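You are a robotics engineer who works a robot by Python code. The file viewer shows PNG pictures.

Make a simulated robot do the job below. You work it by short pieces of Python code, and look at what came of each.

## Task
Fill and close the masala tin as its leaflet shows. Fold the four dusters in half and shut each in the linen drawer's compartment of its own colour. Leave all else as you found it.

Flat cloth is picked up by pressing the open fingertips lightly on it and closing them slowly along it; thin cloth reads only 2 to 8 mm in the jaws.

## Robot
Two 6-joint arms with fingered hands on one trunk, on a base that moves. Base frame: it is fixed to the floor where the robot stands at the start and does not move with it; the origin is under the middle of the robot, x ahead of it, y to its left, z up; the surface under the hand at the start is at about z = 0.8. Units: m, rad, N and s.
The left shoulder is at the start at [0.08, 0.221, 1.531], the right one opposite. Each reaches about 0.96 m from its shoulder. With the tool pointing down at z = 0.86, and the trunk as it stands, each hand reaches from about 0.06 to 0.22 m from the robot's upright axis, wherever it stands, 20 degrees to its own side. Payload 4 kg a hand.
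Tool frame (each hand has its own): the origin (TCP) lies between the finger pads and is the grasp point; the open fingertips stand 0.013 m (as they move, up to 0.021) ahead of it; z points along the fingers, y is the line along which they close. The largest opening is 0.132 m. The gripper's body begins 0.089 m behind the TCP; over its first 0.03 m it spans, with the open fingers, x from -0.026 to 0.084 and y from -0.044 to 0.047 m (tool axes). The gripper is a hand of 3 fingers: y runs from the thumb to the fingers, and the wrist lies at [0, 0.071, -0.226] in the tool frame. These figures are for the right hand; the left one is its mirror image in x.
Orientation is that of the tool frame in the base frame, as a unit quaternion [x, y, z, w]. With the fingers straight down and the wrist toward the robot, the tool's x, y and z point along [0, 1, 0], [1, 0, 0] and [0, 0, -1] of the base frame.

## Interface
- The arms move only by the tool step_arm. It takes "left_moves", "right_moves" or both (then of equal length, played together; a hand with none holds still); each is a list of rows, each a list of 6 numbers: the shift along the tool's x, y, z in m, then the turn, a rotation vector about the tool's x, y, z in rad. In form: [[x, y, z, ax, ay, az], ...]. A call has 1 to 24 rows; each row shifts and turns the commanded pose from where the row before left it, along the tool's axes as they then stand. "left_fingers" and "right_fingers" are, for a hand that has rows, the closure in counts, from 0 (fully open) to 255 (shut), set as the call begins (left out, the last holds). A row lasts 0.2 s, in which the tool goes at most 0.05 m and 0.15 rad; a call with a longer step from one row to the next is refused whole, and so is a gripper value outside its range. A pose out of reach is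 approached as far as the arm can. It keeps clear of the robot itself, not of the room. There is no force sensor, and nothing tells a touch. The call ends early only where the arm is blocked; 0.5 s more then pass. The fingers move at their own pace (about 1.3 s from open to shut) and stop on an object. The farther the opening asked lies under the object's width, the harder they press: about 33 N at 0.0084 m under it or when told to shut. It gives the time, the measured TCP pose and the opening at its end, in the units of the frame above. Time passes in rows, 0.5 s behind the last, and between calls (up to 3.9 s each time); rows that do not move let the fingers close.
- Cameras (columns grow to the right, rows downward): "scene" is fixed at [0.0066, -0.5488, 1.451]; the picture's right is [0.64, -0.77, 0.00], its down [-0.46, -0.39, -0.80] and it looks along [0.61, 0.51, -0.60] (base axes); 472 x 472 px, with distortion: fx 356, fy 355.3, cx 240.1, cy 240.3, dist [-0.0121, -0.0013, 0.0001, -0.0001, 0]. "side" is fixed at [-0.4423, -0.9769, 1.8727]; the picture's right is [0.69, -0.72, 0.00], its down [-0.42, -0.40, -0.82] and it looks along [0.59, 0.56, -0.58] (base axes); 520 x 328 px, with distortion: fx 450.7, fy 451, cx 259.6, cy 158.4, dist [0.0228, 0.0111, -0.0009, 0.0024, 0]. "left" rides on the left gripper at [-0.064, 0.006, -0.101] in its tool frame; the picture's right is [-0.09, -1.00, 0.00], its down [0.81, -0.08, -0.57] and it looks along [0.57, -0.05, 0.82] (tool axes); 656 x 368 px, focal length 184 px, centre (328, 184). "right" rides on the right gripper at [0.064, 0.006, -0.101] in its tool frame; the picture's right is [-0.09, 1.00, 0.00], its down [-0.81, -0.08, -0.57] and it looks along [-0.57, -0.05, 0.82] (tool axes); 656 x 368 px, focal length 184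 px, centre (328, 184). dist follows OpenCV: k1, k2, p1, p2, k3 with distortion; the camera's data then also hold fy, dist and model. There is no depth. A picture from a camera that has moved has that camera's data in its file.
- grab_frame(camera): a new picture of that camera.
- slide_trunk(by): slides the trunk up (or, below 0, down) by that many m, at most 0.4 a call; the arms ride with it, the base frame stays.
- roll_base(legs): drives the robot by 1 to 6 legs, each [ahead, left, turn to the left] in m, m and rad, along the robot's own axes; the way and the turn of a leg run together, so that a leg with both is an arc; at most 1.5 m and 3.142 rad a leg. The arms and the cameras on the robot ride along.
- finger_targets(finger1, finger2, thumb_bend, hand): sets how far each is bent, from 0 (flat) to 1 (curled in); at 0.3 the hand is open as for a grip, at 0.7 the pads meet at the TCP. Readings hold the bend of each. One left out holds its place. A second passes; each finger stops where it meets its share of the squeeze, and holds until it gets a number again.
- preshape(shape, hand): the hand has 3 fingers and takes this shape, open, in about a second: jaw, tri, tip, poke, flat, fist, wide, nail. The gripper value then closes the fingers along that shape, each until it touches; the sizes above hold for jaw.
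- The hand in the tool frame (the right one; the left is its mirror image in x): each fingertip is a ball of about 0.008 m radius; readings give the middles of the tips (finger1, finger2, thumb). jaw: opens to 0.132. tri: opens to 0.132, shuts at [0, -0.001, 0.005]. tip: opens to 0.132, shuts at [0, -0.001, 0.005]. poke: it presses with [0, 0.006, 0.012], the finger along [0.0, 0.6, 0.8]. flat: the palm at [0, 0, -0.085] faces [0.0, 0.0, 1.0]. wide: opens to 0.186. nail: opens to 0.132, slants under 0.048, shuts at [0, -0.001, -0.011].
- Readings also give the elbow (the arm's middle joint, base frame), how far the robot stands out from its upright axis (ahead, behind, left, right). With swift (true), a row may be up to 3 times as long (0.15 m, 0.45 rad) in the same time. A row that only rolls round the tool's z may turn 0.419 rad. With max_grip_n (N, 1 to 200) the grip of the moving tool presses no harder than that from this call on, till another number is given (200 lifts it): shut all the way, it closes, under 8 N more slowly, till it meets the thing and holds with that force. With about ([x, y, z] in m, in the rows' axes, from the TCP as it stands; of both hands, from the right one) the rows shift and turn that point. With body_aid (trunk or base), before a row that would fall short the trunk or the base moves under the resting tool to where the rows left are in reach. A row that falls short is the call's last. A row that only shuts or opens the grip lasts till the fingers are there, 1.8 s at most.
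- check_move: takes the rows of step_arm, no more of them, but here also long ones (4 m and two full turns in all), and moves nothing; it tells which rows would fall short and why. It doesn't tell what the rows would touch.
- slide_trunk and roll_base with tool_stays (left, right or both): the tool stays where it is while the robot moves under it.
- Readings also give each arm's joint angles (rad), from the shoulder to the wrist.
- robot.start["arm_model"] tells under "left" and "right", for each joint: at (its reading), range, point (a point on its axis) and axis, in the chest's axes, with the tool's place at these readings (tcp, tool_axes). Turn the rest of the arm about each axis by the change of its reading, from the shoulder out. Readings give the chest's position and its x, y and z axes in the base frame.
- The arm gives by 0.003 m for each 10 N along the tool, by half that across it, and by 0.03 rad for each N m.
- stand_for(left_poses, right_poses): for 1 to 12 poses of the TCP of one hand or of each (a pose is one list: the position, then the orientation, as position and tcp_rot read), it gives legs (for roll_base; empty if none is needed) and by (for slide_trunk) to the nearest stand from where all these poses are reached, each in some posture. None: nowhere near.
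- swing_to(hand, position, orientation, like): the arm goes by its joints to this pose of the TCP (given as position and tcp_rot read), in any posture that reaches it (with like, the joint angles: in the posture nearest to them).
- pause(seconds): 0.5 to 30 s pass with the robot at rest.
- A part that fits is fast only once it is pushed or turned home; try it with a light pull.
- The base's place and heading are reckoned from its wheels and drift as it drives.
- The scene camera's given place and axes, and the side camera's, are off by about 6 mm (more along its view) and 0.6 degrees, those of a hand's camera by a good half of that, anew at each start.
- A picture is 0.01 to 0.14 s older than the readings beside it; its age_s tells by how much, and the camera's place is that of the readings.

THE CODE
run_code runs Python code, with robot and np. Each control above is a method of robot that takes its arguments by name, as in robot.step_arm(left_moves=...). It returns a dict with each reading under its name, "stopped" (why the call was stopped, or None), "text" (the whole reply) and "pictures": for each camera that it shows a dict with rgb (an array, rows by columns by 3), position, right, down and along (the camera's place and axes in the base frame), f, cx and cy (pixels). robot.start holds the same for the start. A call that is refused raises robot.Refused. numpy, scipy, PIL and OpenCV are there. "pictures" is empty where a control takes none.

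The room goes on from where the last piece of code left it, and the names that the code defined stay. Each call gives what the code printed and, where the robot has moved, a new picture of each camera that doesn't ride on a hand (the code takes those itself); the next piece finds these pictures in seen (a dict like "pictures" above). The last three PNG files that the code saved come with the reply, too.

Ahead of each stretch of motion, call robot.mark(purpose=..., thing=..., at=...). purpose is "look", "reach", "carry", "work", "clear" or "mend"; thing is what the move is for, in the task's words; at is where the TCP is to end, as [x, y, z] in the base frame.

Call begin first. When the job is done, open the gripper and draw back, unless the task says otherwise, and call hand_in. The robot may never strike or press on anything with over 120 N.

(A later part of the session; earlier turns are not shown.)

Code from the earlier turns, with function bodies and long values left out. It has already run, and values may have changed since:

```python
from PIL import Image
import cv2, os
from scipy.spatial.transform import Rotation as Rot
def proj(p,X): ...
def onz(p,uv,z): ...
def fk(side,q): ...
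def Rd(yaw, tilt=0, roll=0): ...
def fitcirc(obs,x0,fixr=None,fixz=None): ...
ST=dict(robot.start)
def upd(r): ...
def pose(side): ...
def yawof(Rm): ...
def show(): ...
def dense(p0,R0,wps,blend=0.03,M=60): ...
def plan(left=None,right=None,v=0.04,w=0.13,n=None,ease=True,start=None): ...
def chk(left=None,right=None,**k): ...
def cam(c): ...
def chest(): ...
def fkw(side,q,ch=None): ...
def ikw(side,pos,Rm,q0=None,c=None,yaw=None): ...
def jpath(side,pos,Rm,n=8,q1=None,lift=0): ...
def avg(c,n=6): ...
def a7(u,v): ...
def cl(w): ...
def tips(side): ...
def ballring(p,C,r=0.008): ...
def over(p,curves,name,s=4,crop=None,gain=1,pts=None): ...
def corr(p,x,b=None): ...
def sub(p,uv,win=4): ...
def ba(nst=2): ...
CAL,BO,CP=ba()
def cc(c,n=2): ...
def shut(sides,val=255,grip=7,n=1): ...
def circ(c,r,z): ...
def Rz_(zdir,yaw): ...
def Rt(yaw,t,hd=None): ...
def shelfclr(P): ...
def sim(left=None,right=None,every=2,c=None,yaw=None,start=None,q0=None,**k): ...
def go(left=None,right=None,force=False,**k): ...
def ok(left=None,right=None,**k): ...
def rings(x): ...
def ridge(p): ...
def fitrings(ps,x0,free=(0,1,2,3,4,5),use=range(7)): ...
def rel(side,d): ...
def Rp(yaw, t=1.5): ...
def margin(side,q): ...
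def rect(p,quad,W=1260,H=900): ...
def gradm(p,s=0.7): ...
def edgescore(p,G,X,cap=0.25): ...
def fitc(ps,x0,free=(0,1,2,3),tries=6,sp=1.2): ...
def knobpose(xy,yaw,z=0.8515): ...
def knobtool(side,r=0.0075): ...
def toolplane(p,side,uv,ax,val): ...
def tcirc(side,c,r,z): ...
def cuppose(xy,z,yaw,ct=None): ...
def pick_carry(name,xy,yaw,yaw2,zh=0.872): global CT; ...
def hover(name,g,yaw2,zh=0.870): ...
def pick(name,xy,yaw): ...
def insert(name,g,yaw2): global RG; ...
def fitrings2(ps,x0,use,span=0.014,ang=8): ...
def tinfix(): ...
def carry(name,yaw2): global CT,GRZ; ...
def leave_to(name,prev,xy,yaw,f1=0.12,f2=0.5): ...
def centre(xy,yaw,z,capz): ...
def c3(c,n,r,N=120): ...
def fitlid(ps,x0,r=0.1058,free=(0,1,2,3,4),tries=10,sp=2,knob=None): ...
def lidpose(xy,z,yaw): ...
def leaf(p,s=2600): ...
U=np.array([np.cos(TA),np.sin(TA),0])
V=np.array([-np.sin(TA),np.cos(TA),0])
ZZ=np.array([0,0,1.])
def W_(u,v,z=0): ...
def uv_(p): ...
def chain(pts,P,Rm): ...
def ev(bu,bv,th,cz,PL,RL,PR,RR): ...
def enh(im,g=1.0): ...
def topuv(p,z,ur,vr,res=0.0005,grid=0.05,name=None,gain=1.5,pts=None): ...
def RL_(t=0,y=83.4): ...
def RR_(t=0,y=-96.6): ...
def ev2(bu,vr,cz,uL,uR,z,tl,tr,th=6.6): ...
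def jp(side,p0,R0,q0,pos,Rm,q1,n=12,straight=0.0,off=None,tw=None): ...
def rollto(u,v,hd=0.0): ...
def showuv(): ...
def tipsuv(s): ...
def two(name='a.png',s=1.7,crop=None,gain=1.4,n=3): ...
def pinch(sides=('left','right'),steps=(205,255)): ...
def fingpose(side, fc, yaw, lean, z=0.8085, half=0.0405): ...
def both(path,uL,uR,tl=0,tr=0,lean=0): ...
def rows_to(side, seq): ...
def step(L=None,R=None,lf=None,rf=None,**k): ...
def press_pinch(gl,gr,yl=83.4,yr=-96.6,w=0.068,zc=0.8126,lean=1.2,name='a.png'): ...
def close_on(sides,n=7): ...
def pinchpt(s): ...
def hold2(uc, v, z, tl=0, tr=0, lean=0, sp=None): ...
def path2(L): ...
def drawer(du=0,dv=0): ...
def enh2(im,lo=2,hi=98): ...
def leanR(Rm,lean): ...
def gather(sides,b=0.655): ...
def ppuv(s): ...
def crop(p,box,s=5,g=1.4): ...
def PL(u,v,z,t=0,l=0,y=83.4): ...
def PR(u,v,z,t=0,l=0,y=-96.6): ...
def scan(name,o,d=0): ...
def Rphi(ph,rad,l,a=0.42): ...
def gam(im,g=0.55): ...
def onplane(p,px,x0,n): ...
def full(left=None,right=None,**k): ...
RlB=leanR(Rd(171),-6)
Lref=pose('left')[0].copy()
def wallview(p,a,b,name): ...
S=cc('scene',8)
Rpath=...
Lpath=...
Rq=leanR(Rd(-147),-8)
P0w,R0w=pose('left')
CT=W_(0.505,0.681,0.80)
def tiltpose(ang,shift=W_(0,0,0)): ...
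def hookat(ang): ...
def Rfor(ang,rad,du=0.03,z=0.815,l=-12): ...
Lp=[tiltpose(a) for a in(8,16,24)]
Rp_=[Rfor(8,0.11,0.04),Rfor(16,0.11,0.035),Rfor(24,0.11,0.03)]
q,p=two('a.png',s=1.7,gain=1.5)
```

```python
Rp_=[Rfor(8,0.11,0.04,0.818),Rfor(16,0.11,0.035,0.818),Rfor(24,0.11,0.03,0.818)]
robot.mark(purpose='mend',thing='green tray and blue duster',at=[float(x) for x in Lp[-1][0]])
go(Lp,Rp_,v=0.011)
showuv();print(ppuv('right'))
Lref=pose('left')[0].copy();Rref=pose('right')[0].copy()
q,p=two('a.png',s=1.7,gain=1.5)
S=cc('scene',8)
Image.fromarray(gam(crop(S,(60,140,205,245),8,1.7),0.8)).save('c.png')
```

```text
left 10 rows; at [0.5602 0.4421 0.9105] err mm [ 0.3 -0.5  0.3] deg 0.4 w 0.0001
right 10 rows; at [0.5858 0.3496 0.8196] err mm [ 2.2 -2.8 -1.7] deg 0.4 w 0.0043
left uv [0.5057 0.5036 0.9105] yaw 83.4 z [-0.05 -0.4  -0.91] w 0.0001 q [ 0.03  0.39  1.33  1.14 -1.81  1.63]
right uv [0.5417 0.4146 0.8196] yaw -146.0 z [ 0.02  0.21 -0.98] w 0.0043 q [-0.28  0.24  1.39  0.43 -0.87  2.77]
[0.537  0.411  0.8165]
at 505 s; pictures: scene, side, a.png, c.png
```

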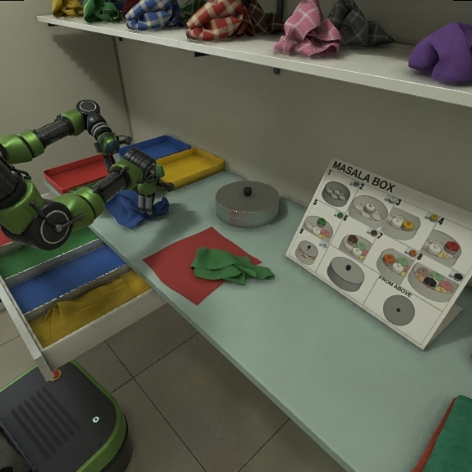

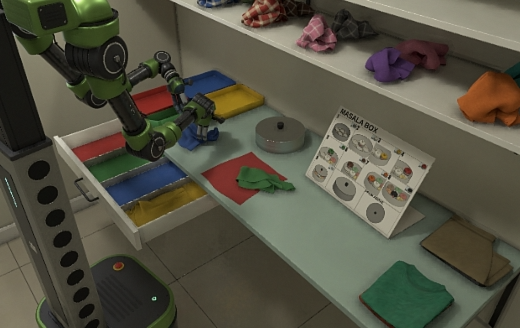

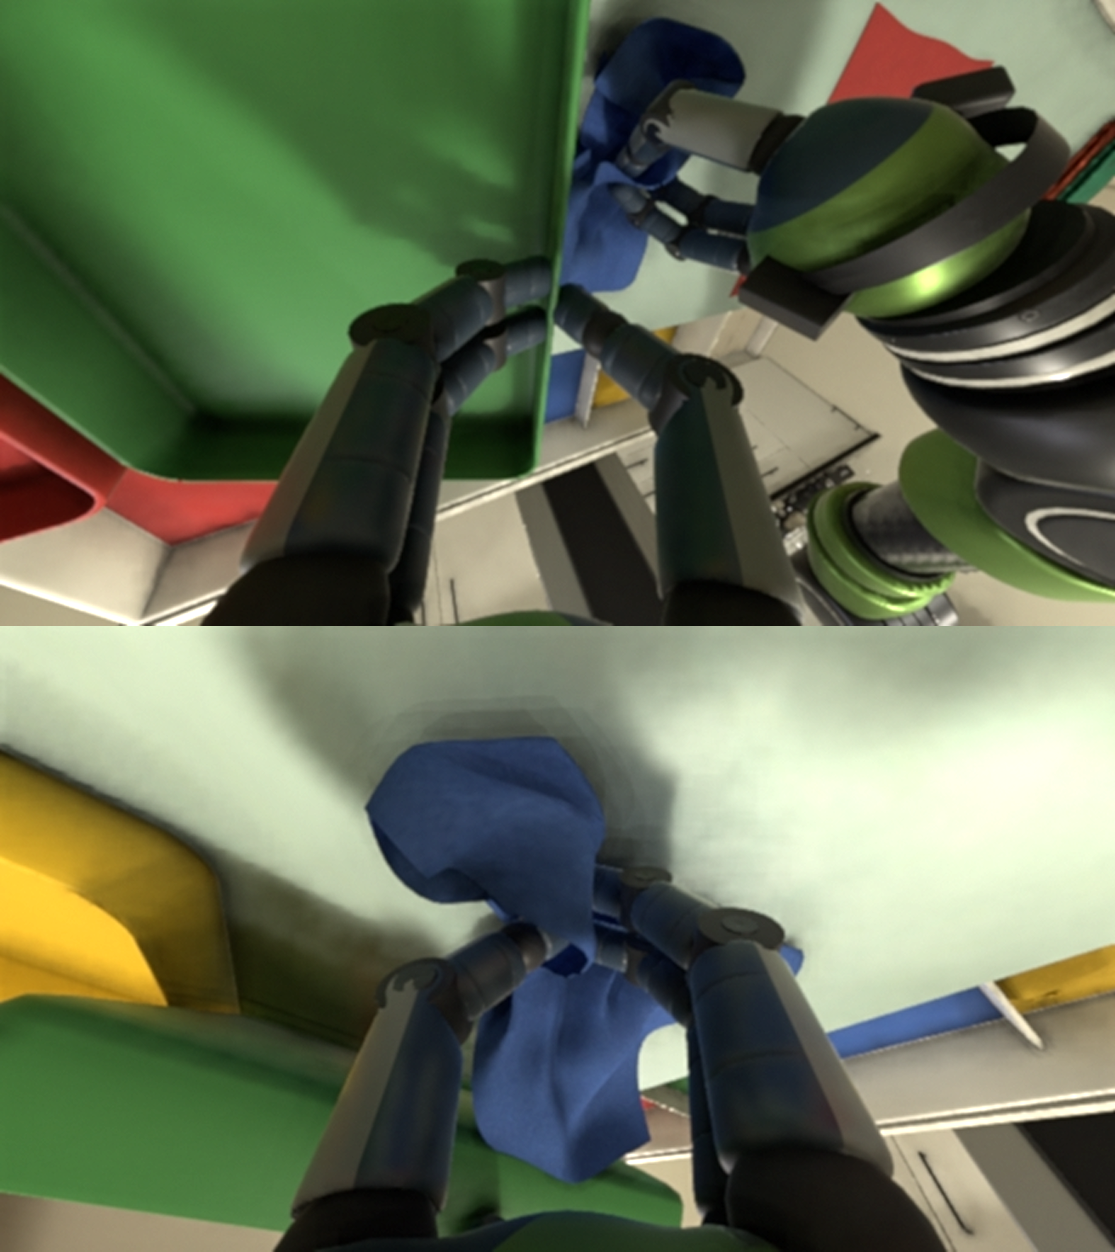

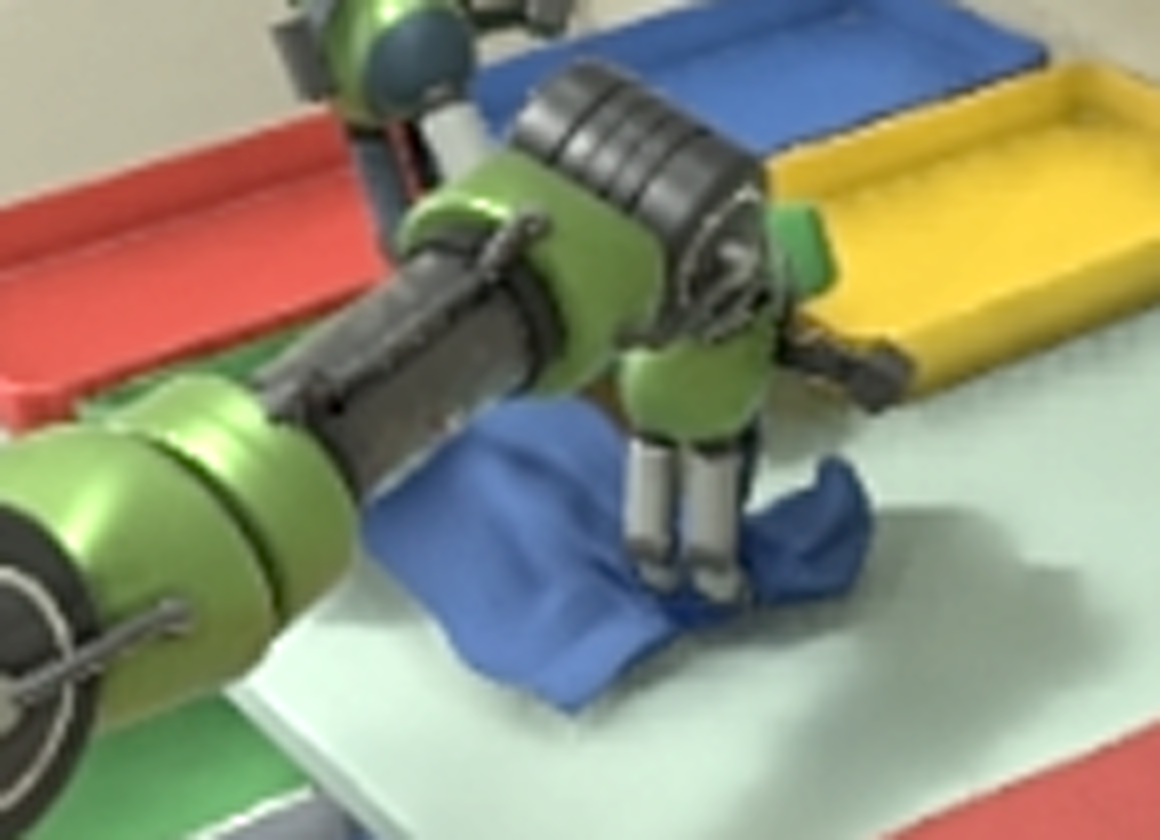

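```python
robot.mark(purpose='mend',thing='green tray and blue duster',at=[float(x) for x in tiltpose(29.5)[0]])
go([tiltpose(27),tiltpose(29.5)],None,v=0.005)
showuv();print(ppuv('right'),'right defl',(uv_(pose('right')[0]-Rref)*1000).round(1),ST['left_fingertips'])
q,p=two('a.png',s=1.7,gain=1.5)
S=cc('scene',8)
Image.fromarray(gam(crop(p,(230,220,430,368),6,1.8),0.75)).save('c.png')
```

```text
left 6 rows; at [0.5621 0.4542 0.9233] err mm [ 0.9  0.3 -3.4] deg 0.3 w 0.0001
left uv [0.5062 0.5158 0.9233] yaw 83.7 z [-0.05 -0.49 -0.87] w 0.0001 q [ 0.08  0.4   1.31  1.23 -1.84  1.62]
right uv [0.5411 0.4165 0.822 ] yaw -145.9 z [ 0.02  0.21 -0.98] w 0.0043 q [-0.28  0.24  1.39  0.43 -0.87  2.77]
[0.5366 0.4132 0.8186] right defl [-0.6  1.8  2.4] [[-0.0123, 0.0068, 0.0042], [0.0127, 0.0067, 0.005], [0.0001, -0.007, 0.003]]
at 507 s; pictures: scene, side, a.png, c.png
```

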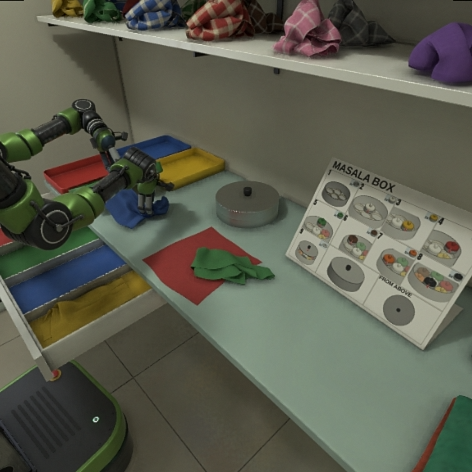

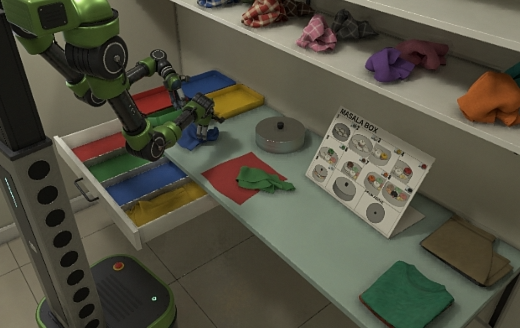

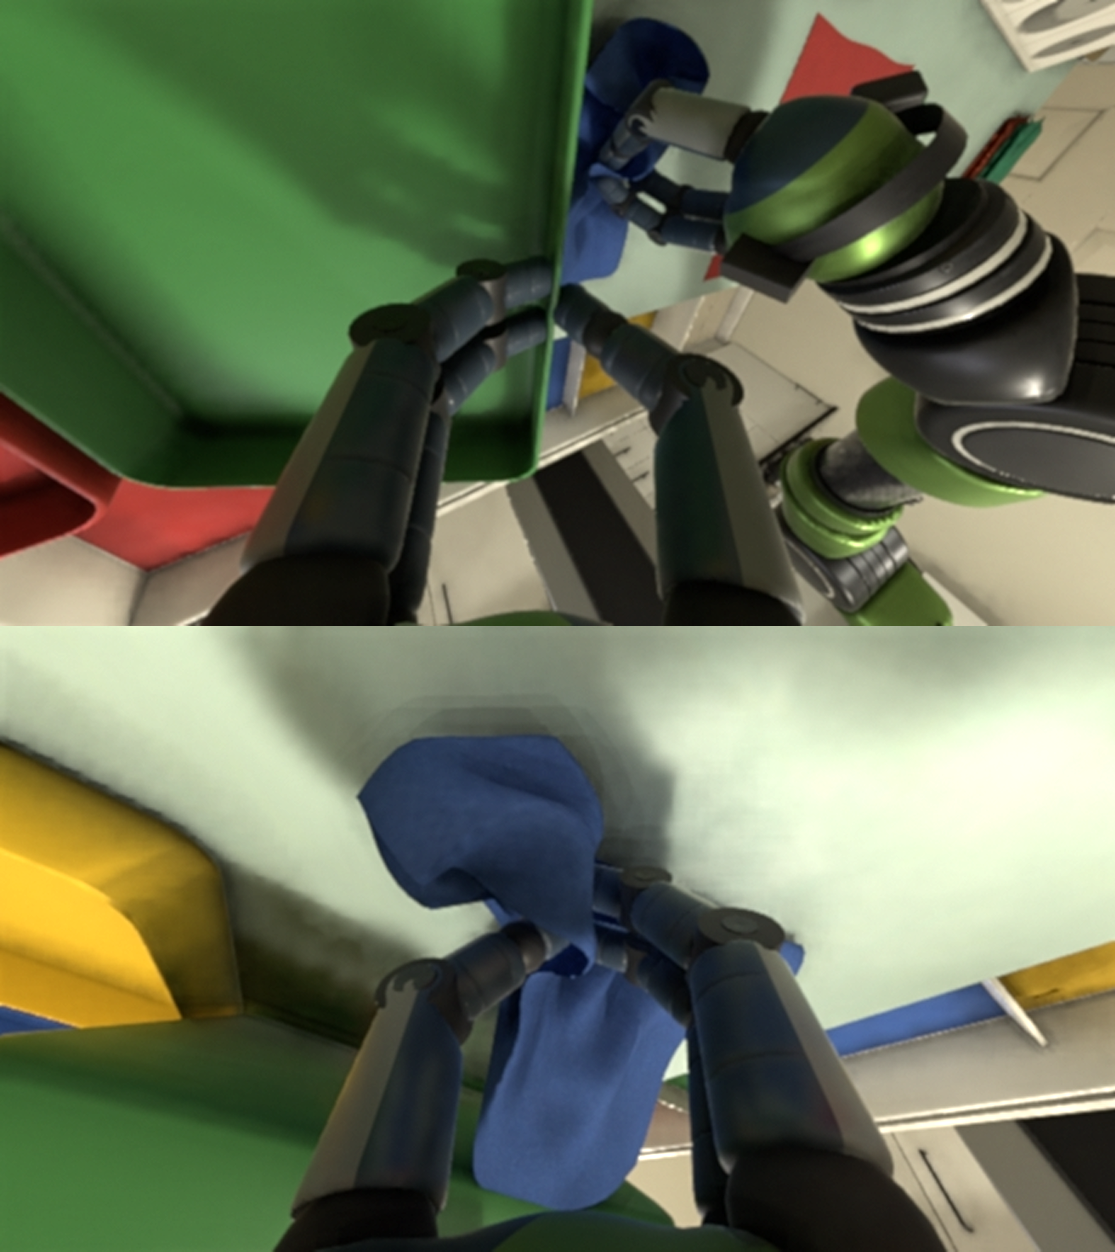

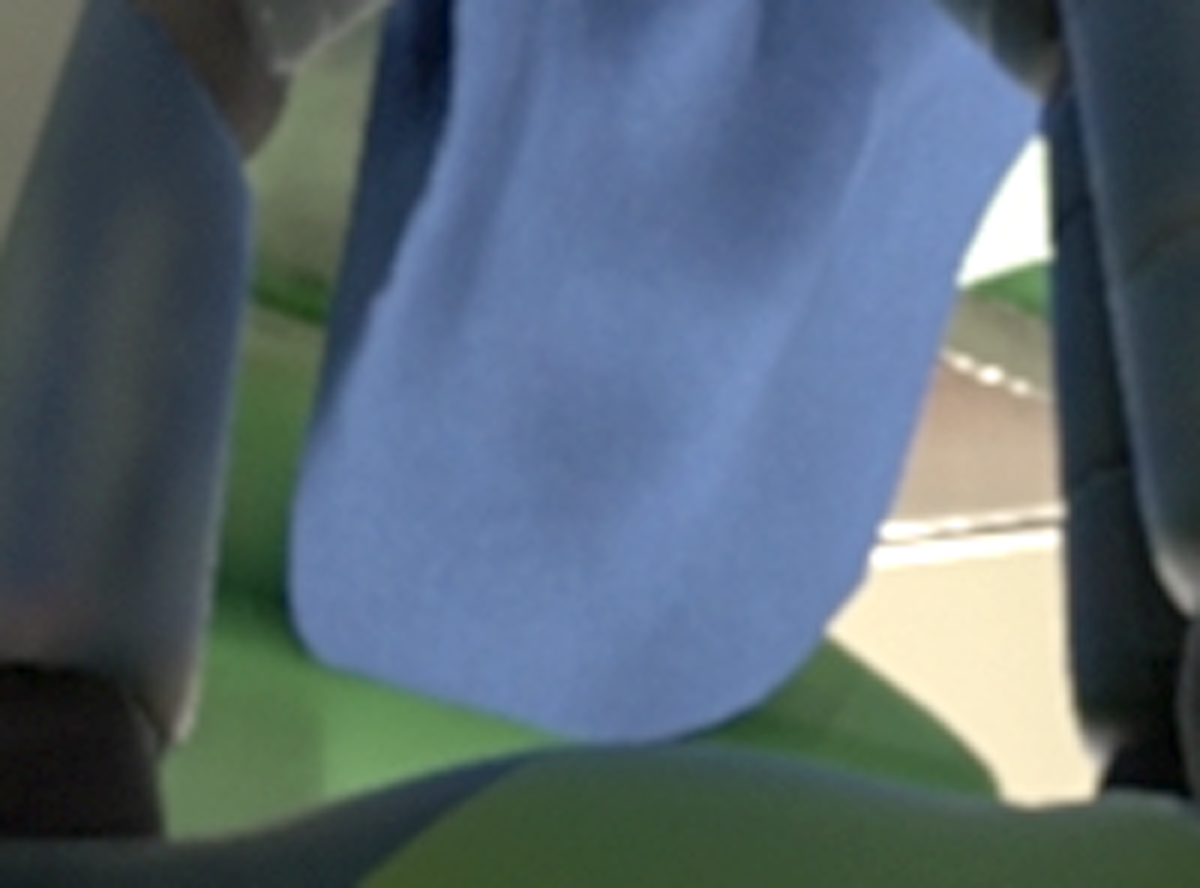

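```python
p=cc('right',20);q=cc('left',20)
Rr=Rot.from_rotvec(-U*np.radians(29.3)).as_matrix()
us=np.arange(0.60,0.40,-0.00018);hs=np.arange(0.045,-0.04,-0.00018);Uu,Hh=np.meshgrid(us,hs)
X0=Uu.reshape(-1,1)*U+0.4735*V+(0.80+Hh.reshape(-1,1))*ZZ
X=(X0-CT)@Rr.T+CT+W_(0,0,-0.003);uv=proj(p,X).astype(np.float32)
im=cv2.remap(p['rgb'],uv[:,0].reshape(Uu.shape),uv[:,1].reshape(Uu.shape),cv2.INTER_CUBIC);im=gam(np.clip(im*1.8,0,255).astype(np.uint8),0.7)
for z in(0,0.01,0.02,0.04): cv2.putText(im,'-%.2f'%z,(0,int((0.045-z)/0.00018)+4),0,0.5,(255,0,255),1)
for u in np.arange(0.42,0.60,0.02): cv2.putText(im,'|%.2f'%u,(int((0.60-u)/0.00018),15),0,0.5,(255,0,255),1)
Image.fromarray(im).save('a.png')
Image.fromarray(gam(crop(q,(270,70,400,220),7,2.2),0.7)).save('b.png')
# earlier peak: triangulate right-camera ray with the scene ray
c1=W_(0.612,0.2825,0.920);d1=W_(0.458,0.482,0.812)-c1
c2=np.array(S['position']);d2=np.array(onz(S,(127.0,209.5),0.8)).ravel()-c2
t=np.linalg.lstsq(np.c_[d1,-d2],c2-c1,rcond=None)[0];print(uv_(c1+t[0]*d1),uv_(c2+t[1]*d2))
d1=W_(0.513,0.464,0.812)-c1;d2=np.array(onz(S,(138.5,208),0.8)).ravel()-c2
t=np.linalg.lstsq(np.c_[d1,-d2],c2-c1,rcond=None)[0];print(uv_(c1+t[0]*d1),uv_(c2+t[1]*d2))
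D=cc('side',15);Image.fromarray(gam(crop(D,(150,95,240,165),12,1.9),0.8)).save('c.png')
```

```text
[0.4814 0.4517 0.8284] [0.4813 0.4506 0.8266]
[0.521  0.4493 0.8208] [0.5209 0.4472 0.8173]
at 507 s; pictures: a.png, b.png, c.png
```

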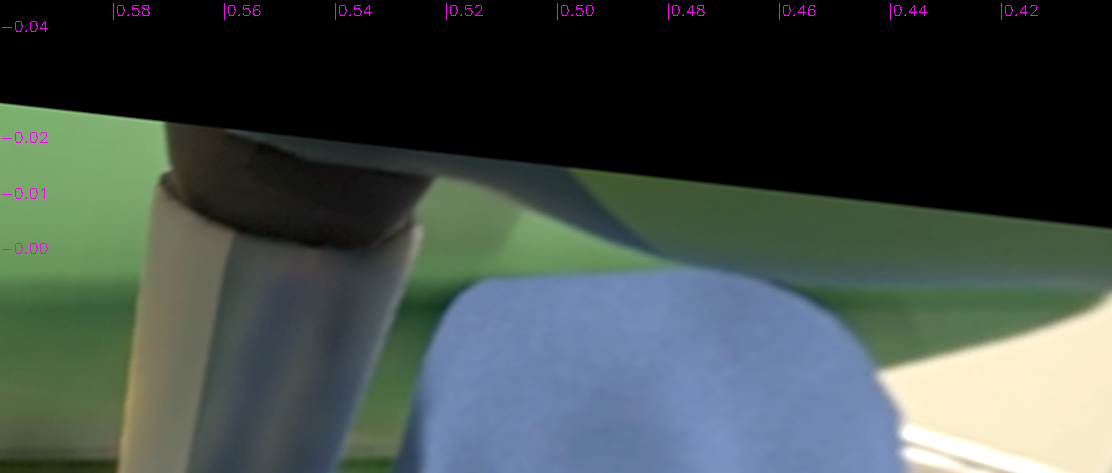

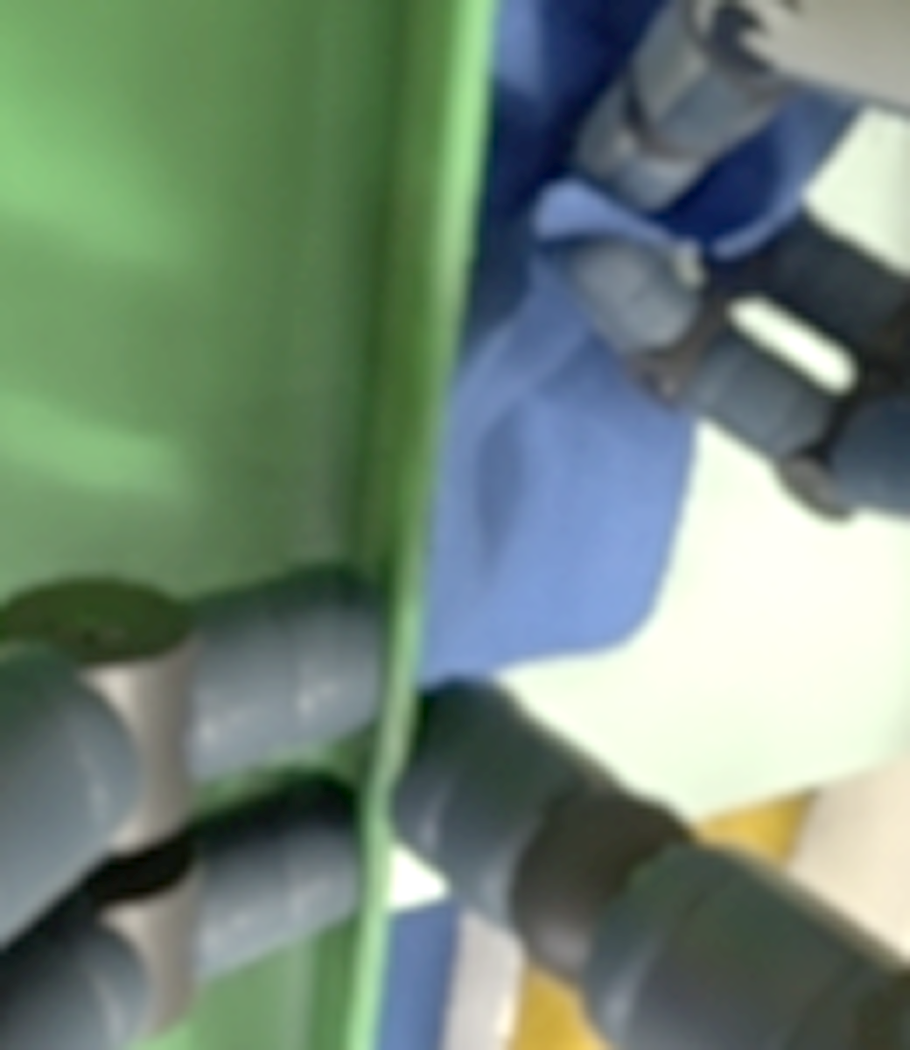

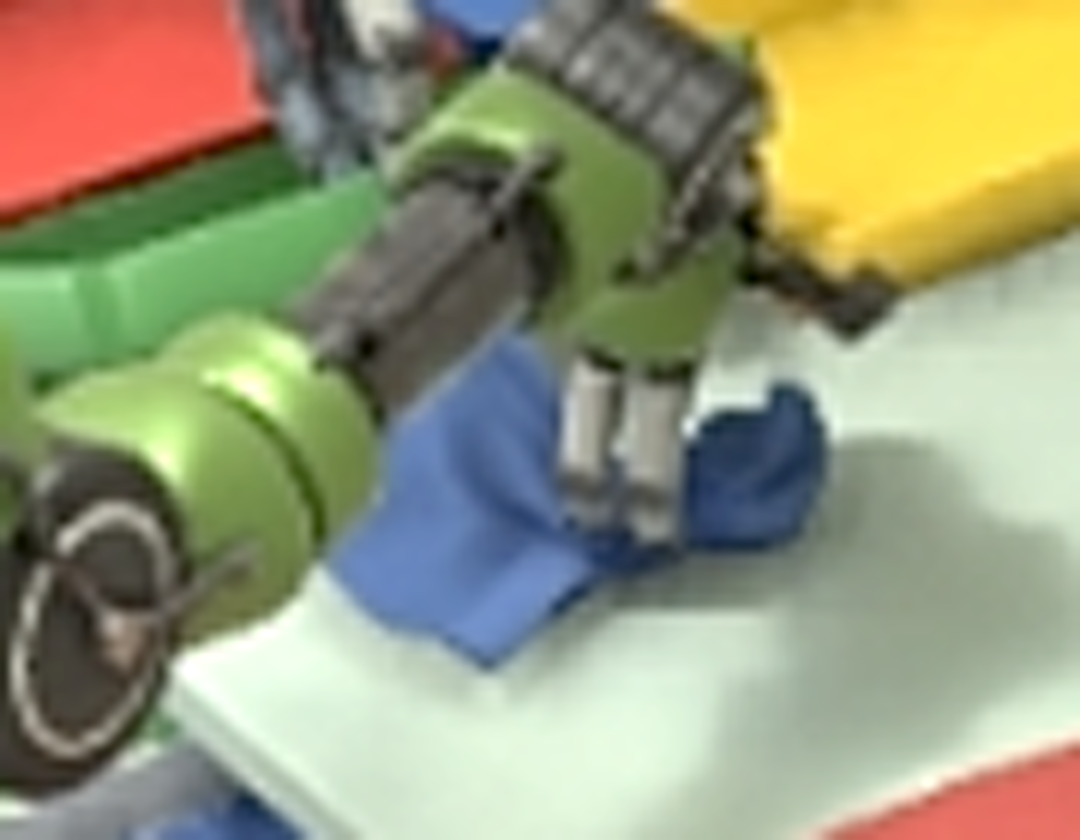

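```python
sh=W_(0,0.019,0)
Lp=[tiltpose(20,sh*0.1),tiltpose(10,sh*0.55),tiltpose(3,sh),tiltpose(0.1,sh+W_(0,0,0.0))]
Rq=leanR(Rd(-143),-10)
Rp_=[(W_(0.543,0.412,0.824),Rq),(W_(0.546,0.405,0.826),Rq),(W_(0.549,0.402,0.828),Rq),(W_(0.549,0.402,0.828),Rq)]
print(ok(Lp,Rp_,v=0.014))
robot.mark(purpose='mend',thing='green tray',at=[float(x) for x in Lp[-1][0]])
go(Lp,Rp_,v=0.014)
showuv()
q,p=two('a.png',s=1.7,gain=1.5)
S=cc('scene',8)
im1=topuv(S,0.84,(0.33,0.72),(0.40,0.76),res=0.0008,gain=1.9);im2=topuv(CP['S'],0.84,(0.33,0.72),(0.40,0.76),res=0.0008,gain=1.9)
Image.fromarray(np.hstack([im2,im1])).save('b.png')
```

```text
every row is in reach
left 9 rows; at [0.5585 0.4331 0.8375] err mm [-0.2  0.9  8.4] deg 0.4 w 0.0002
right 9 rows; at [0.5902 0.3361 0.825 ] err mm [-1.4 -0.1 -3. ] deg 0.4 w 0.0042
left uv [0.505  0.4944 0.8375] yaw 83.6 z [ 0.01 -0.   -1.  ] w 0.0002 q [-0.15  0.36  1.3   0.7  -1.64  1.62]
right uv [0.5477 0.4017 0.825 ] yaw -143.3 z [ 0.02  0.17 -0.99] w 0.0042 q [-0.26  0.26  1.39  0.43 -0.92  2.71]
at 510 s; pictures: scene, side, a.png, b.png
```

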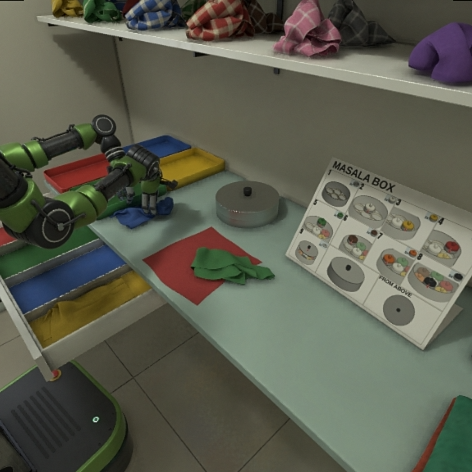

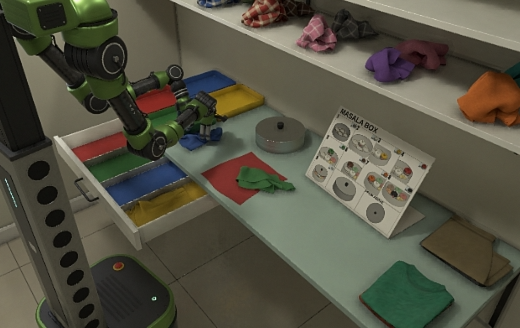

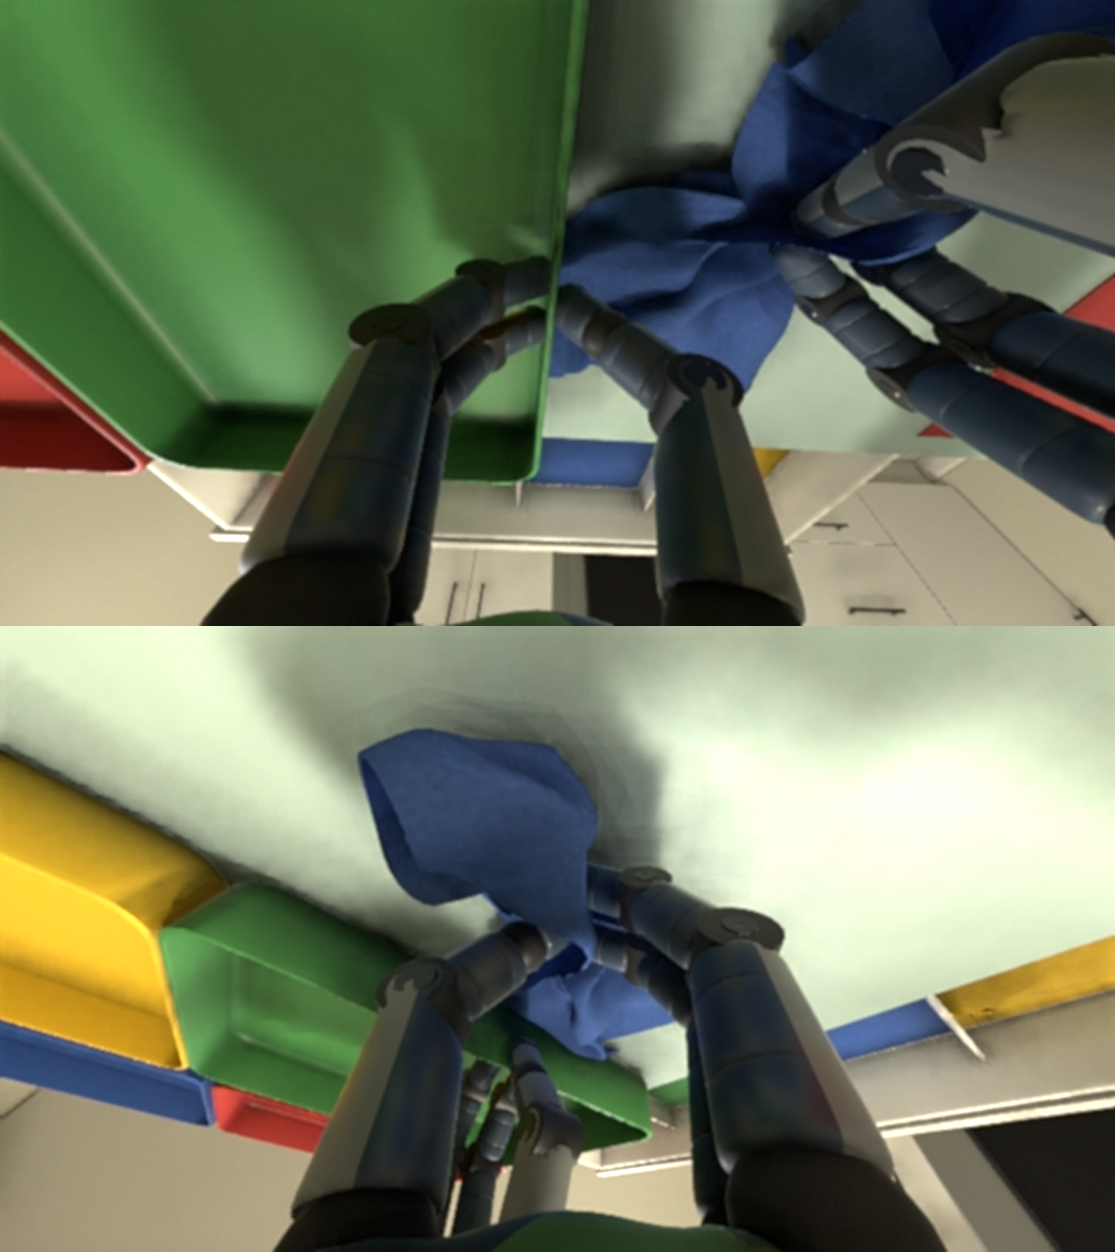

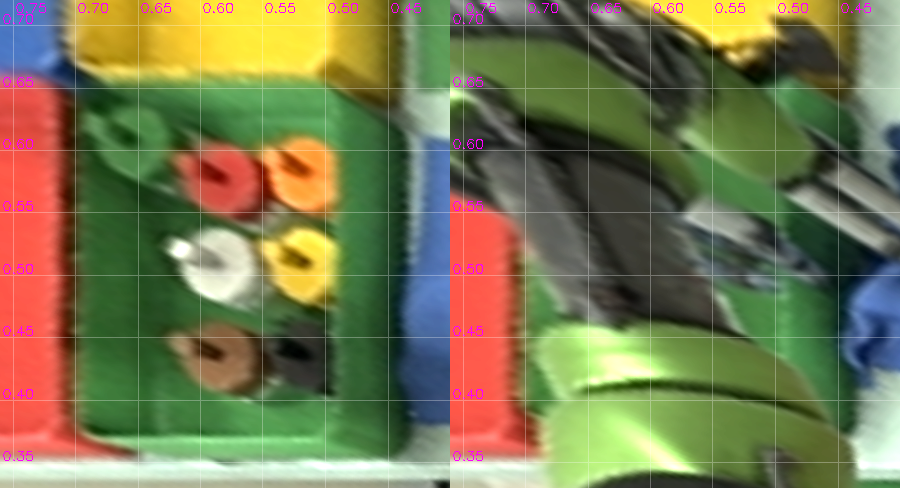

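```python
p=cc('right',15);q=cc('left',15)
Image.fromarray(gam(crop(p,(270,180,410,290),8,2.0),0.7)).save('a.png')
Image.fromarray(gam(crop(q,(290,100,450,260),6,2.2),0.7)).save('b.png')
S=cc('scene',15);Image.fromarray(gam(crop(S,(95,185,185,240),12,1.8),0.8)).save('c.png')
```

```text
at 510 s; pictures: a.png, b.png, c.png
```

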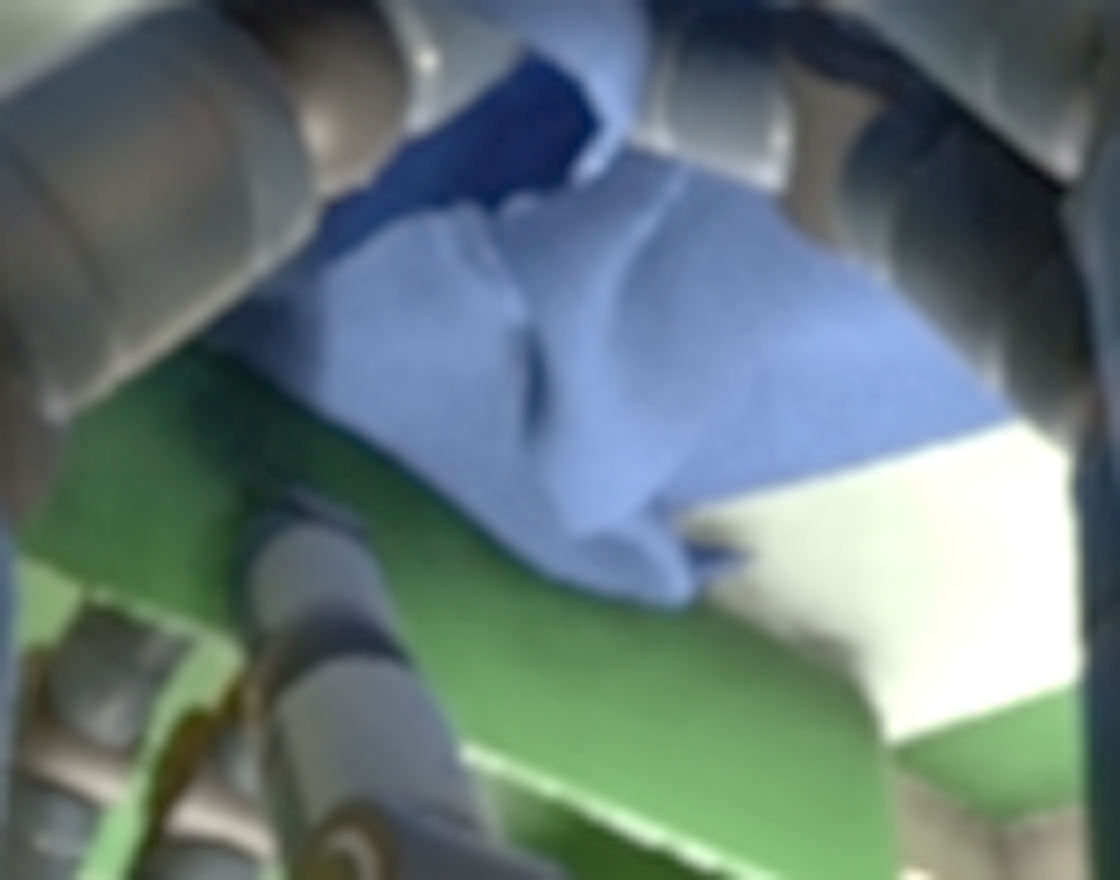

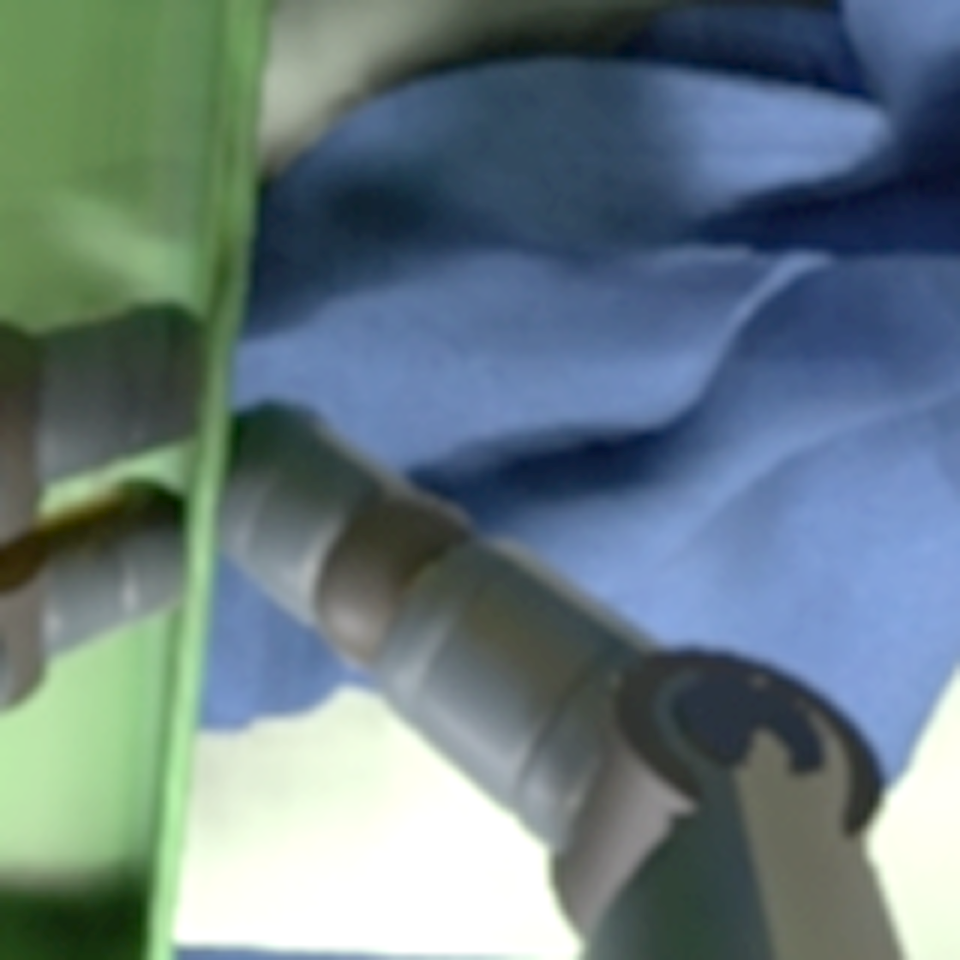

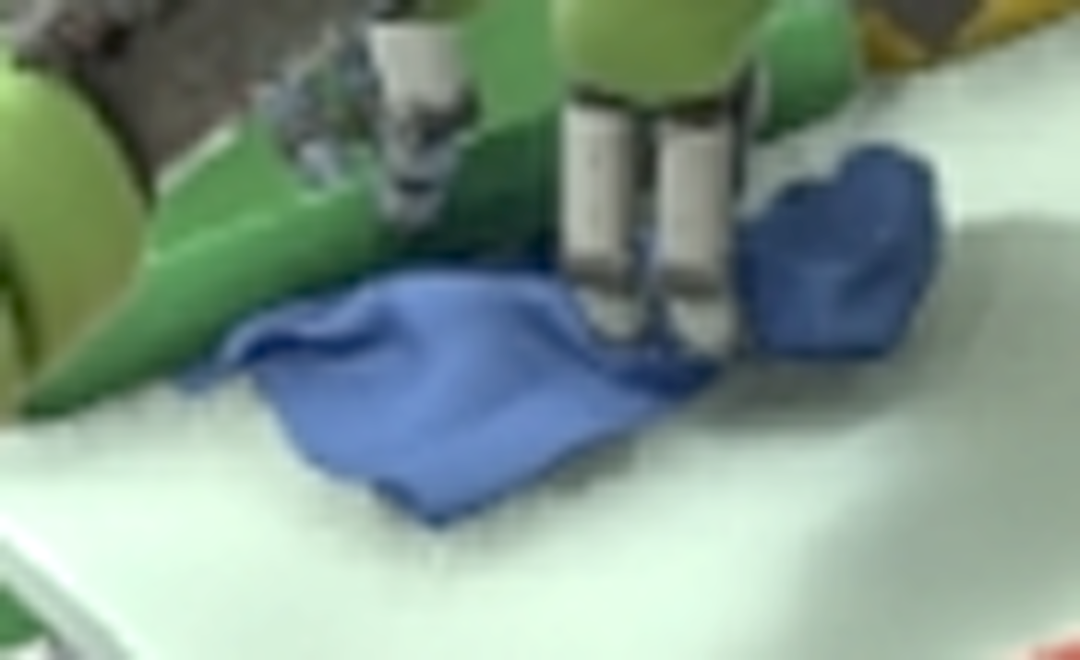

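```python
Rl15=leanR(RL_(0),15)
robot.mark(purpose='mend',thing='green tray',at=[float(x) for x in W_(0.495,0.562,0.823)])
go([(W_(0.505,0.4944,0.84),RL_(0)),(W_(0.505,0.496,0.868),leanR(RL_(0),3)),(W_(0.5,0.545,0.868),leanR(RL_(0),10))],None,lf=cl(0.018),v=0.014)
Lp=[(W_(0.496,0.562,0.845),Rl15),(W_(0.495,0.563,0.8235),Rl15),(W_(0.495,0.563,0.8235),Rl15),(W_(0.495,0.563,0.8235),Rl15)]
Rp_=[(W_(0.549,0.398,0.832),leanR(Rd(-140),-10)),(W_(0.545,0.415,0.872),leanR(Rd(-130),-10)),(W_(0.53,0.455,0.905),leanR(Rd(-120),-10)),(W_(0.52,0.488,0.922),leanR(Rd(-112),-10))]
print(full(Lp,Rp_,v=0.016)[:400])
```

```text
left 8 rows; at [0.5581 0.4826 0.8621] err mm [-1.2 -1.3 -5.9] deg 0.3 w 0.0169
every row is in reach
left fingertips at the last pose, as now bent (base frame): [[0.57, 0.516, 0.814], [0.546, 0.519, 0.814], [0.555, 0.485, 0.824]]
right fingertips at the last pose, as now bent (base frame): [[0.579, 0.412, 0.915], [0.556, 0.419, 0.919], [0.571, 0.425, 0.921]]
at 512 s; pictures: scene, side
```

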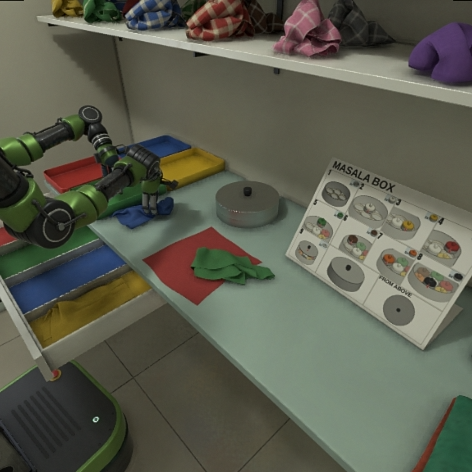

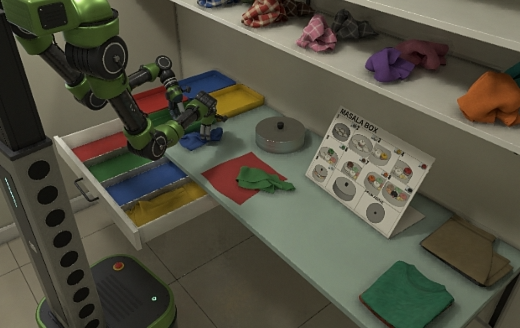

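```python
Lp=[(W_(0.496,0.562,0.84),Rl15)]+[(W_(0.495,0.563,0.8215),Rl15)]*3
robot.mark(purpose='mend',thing='blue duster',at=[float(x) for x in Rp_[-1][0]])
go(Lp,Rp_,lf=255,v=0.015)
showuv();print(ppuv('right'))
Lref=pose('left')[0].copy()
q,p=two('a.png',s=1.7,gain=1.5)
S=cc('scene',8);Image.fromarray(gam(crop(S,(60,140,205,245),8,1.7),0.8)).save('c.png')
```

```text
left 13 rows; at [0.5571 0.503  0.8216] err mm [0.7 0.6 0.1] deg 0.1 w 0.0
right 13 rows; at [0.5735 0.4261 0.9219] err mm [ 0.9  1.1 -0.1] deg 0.1 w 0.0034
left uv [0.4956 0.5637 0.8216] yaw 83.4 z [-0.03 -0.26 -0.97] w 0.0 q [ 0.1   0.39  1.14  0.94 -1.75  1.39]
right uv [0.5207 0.4892 0.9219] yaw -112.2 z [ 0.02  0.17 -0.98] w 0.0034 q [-0.38  0.37  1.5   0.62 -1.25  2.38]
[0.519  0.4836 0.9185]
at 522 s; pictures: scene, side, a.png, c.png
```

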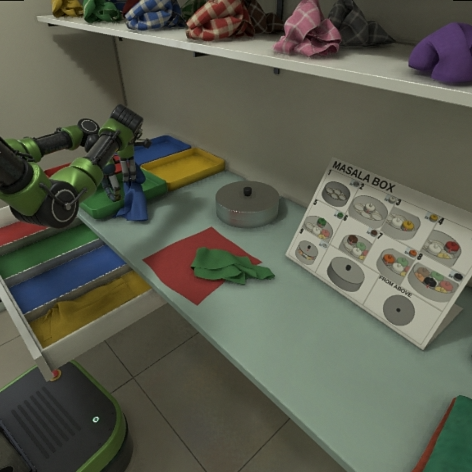

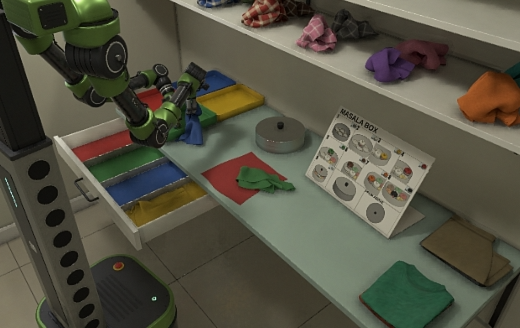

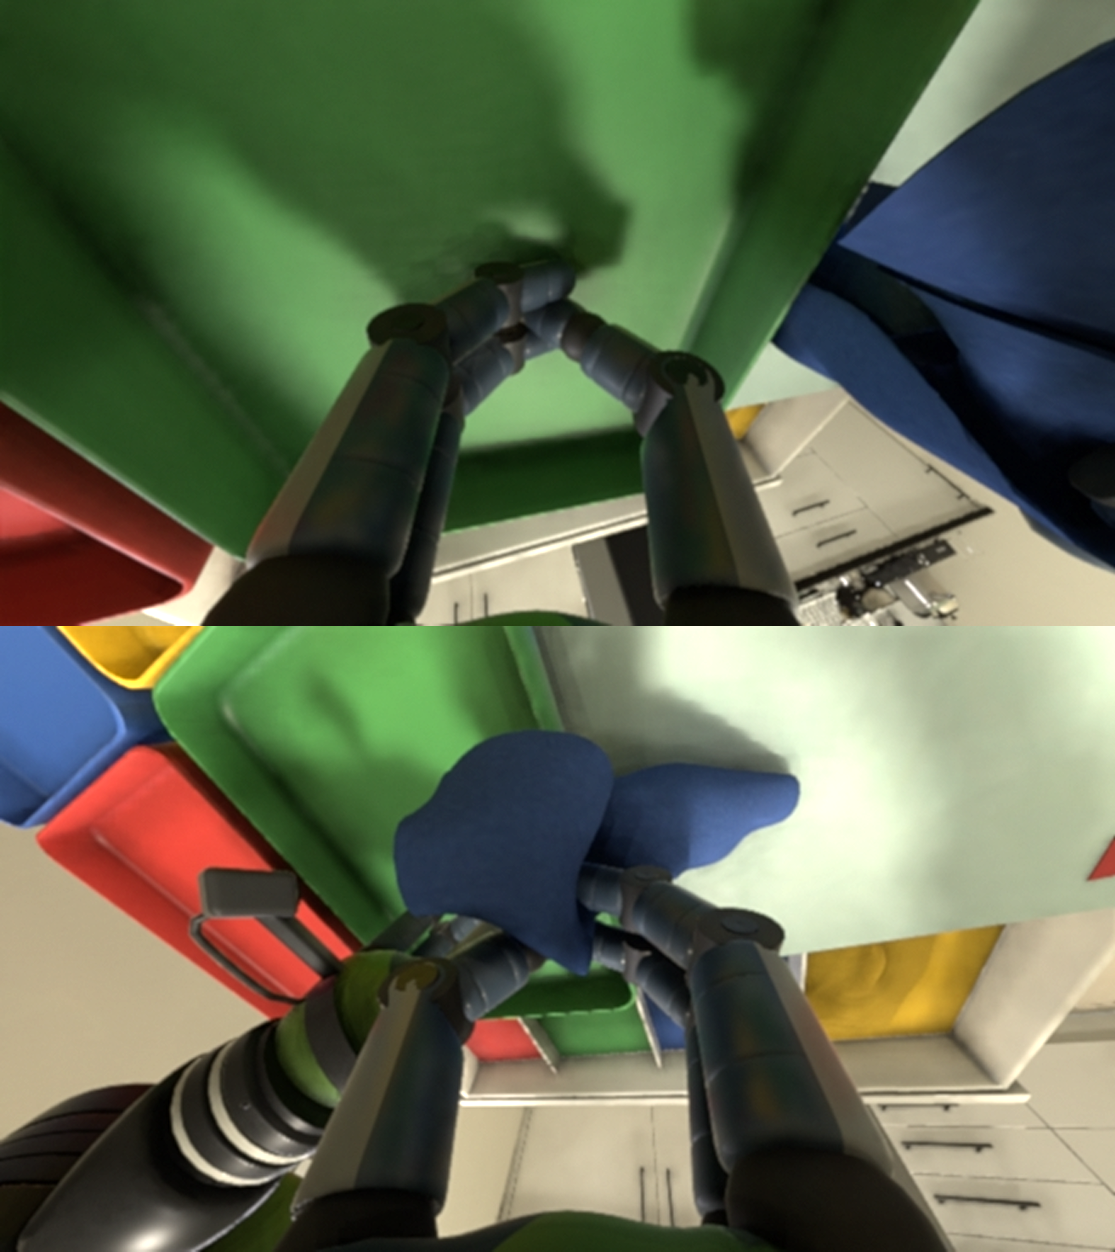

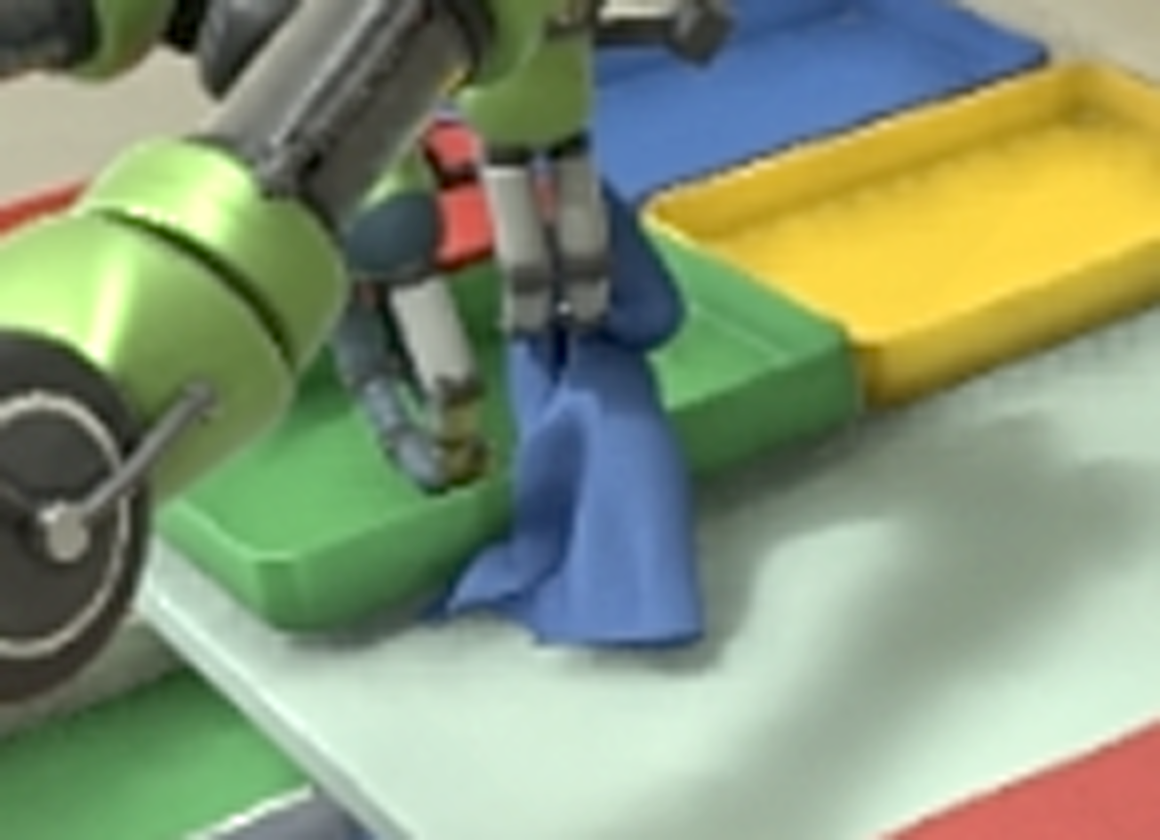

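```python
robot.mark(purpose='mend',thing='blue duster',at=[float(x) for x in W_(0.52,0.495,0.938)])
Rref=pose('right')[0].copy()
d=W_(-0.0003,0.0015,0.004)
step(None,[d]*4+[d*0]*2)
showuv();print(ppuv('right'),'left defl',(uv_(pose('left')[0]-Lref)*1000).round(1),'right lag',(uv_(pose('right')[0]-Rref-4*d)*1000).round(1))
q,p=two('a.png',s=1.7,gain=1.7)
S=cc('scene',8);Image.fromarray(gam(crop(S,(60,140,205,245),8,1.7),0.8)).save('c.png')
```

```text
left uv [0.4949 0.5642 0.8254] yaw 83.4 z [-0.03 -0.26 -0.97] w 0.0 q [ 0.1   0.39  1.14  0.94 -1.76  1.4 ]
right uv [0.5189 0.4948 0.936 ] yaw -112.0 z [ 0.02  0.17 -0.99] w 0.0036 q [-0.39  0.38  1.52  0.61 -1.28  2.41]
[0.5172 0.4892 0.9326] left defl [-0.7  0.5  3.8] right lag [-0.7 -0.4 -1.9]
at 524 s; pictures: scene, side, a.png, c.png
```

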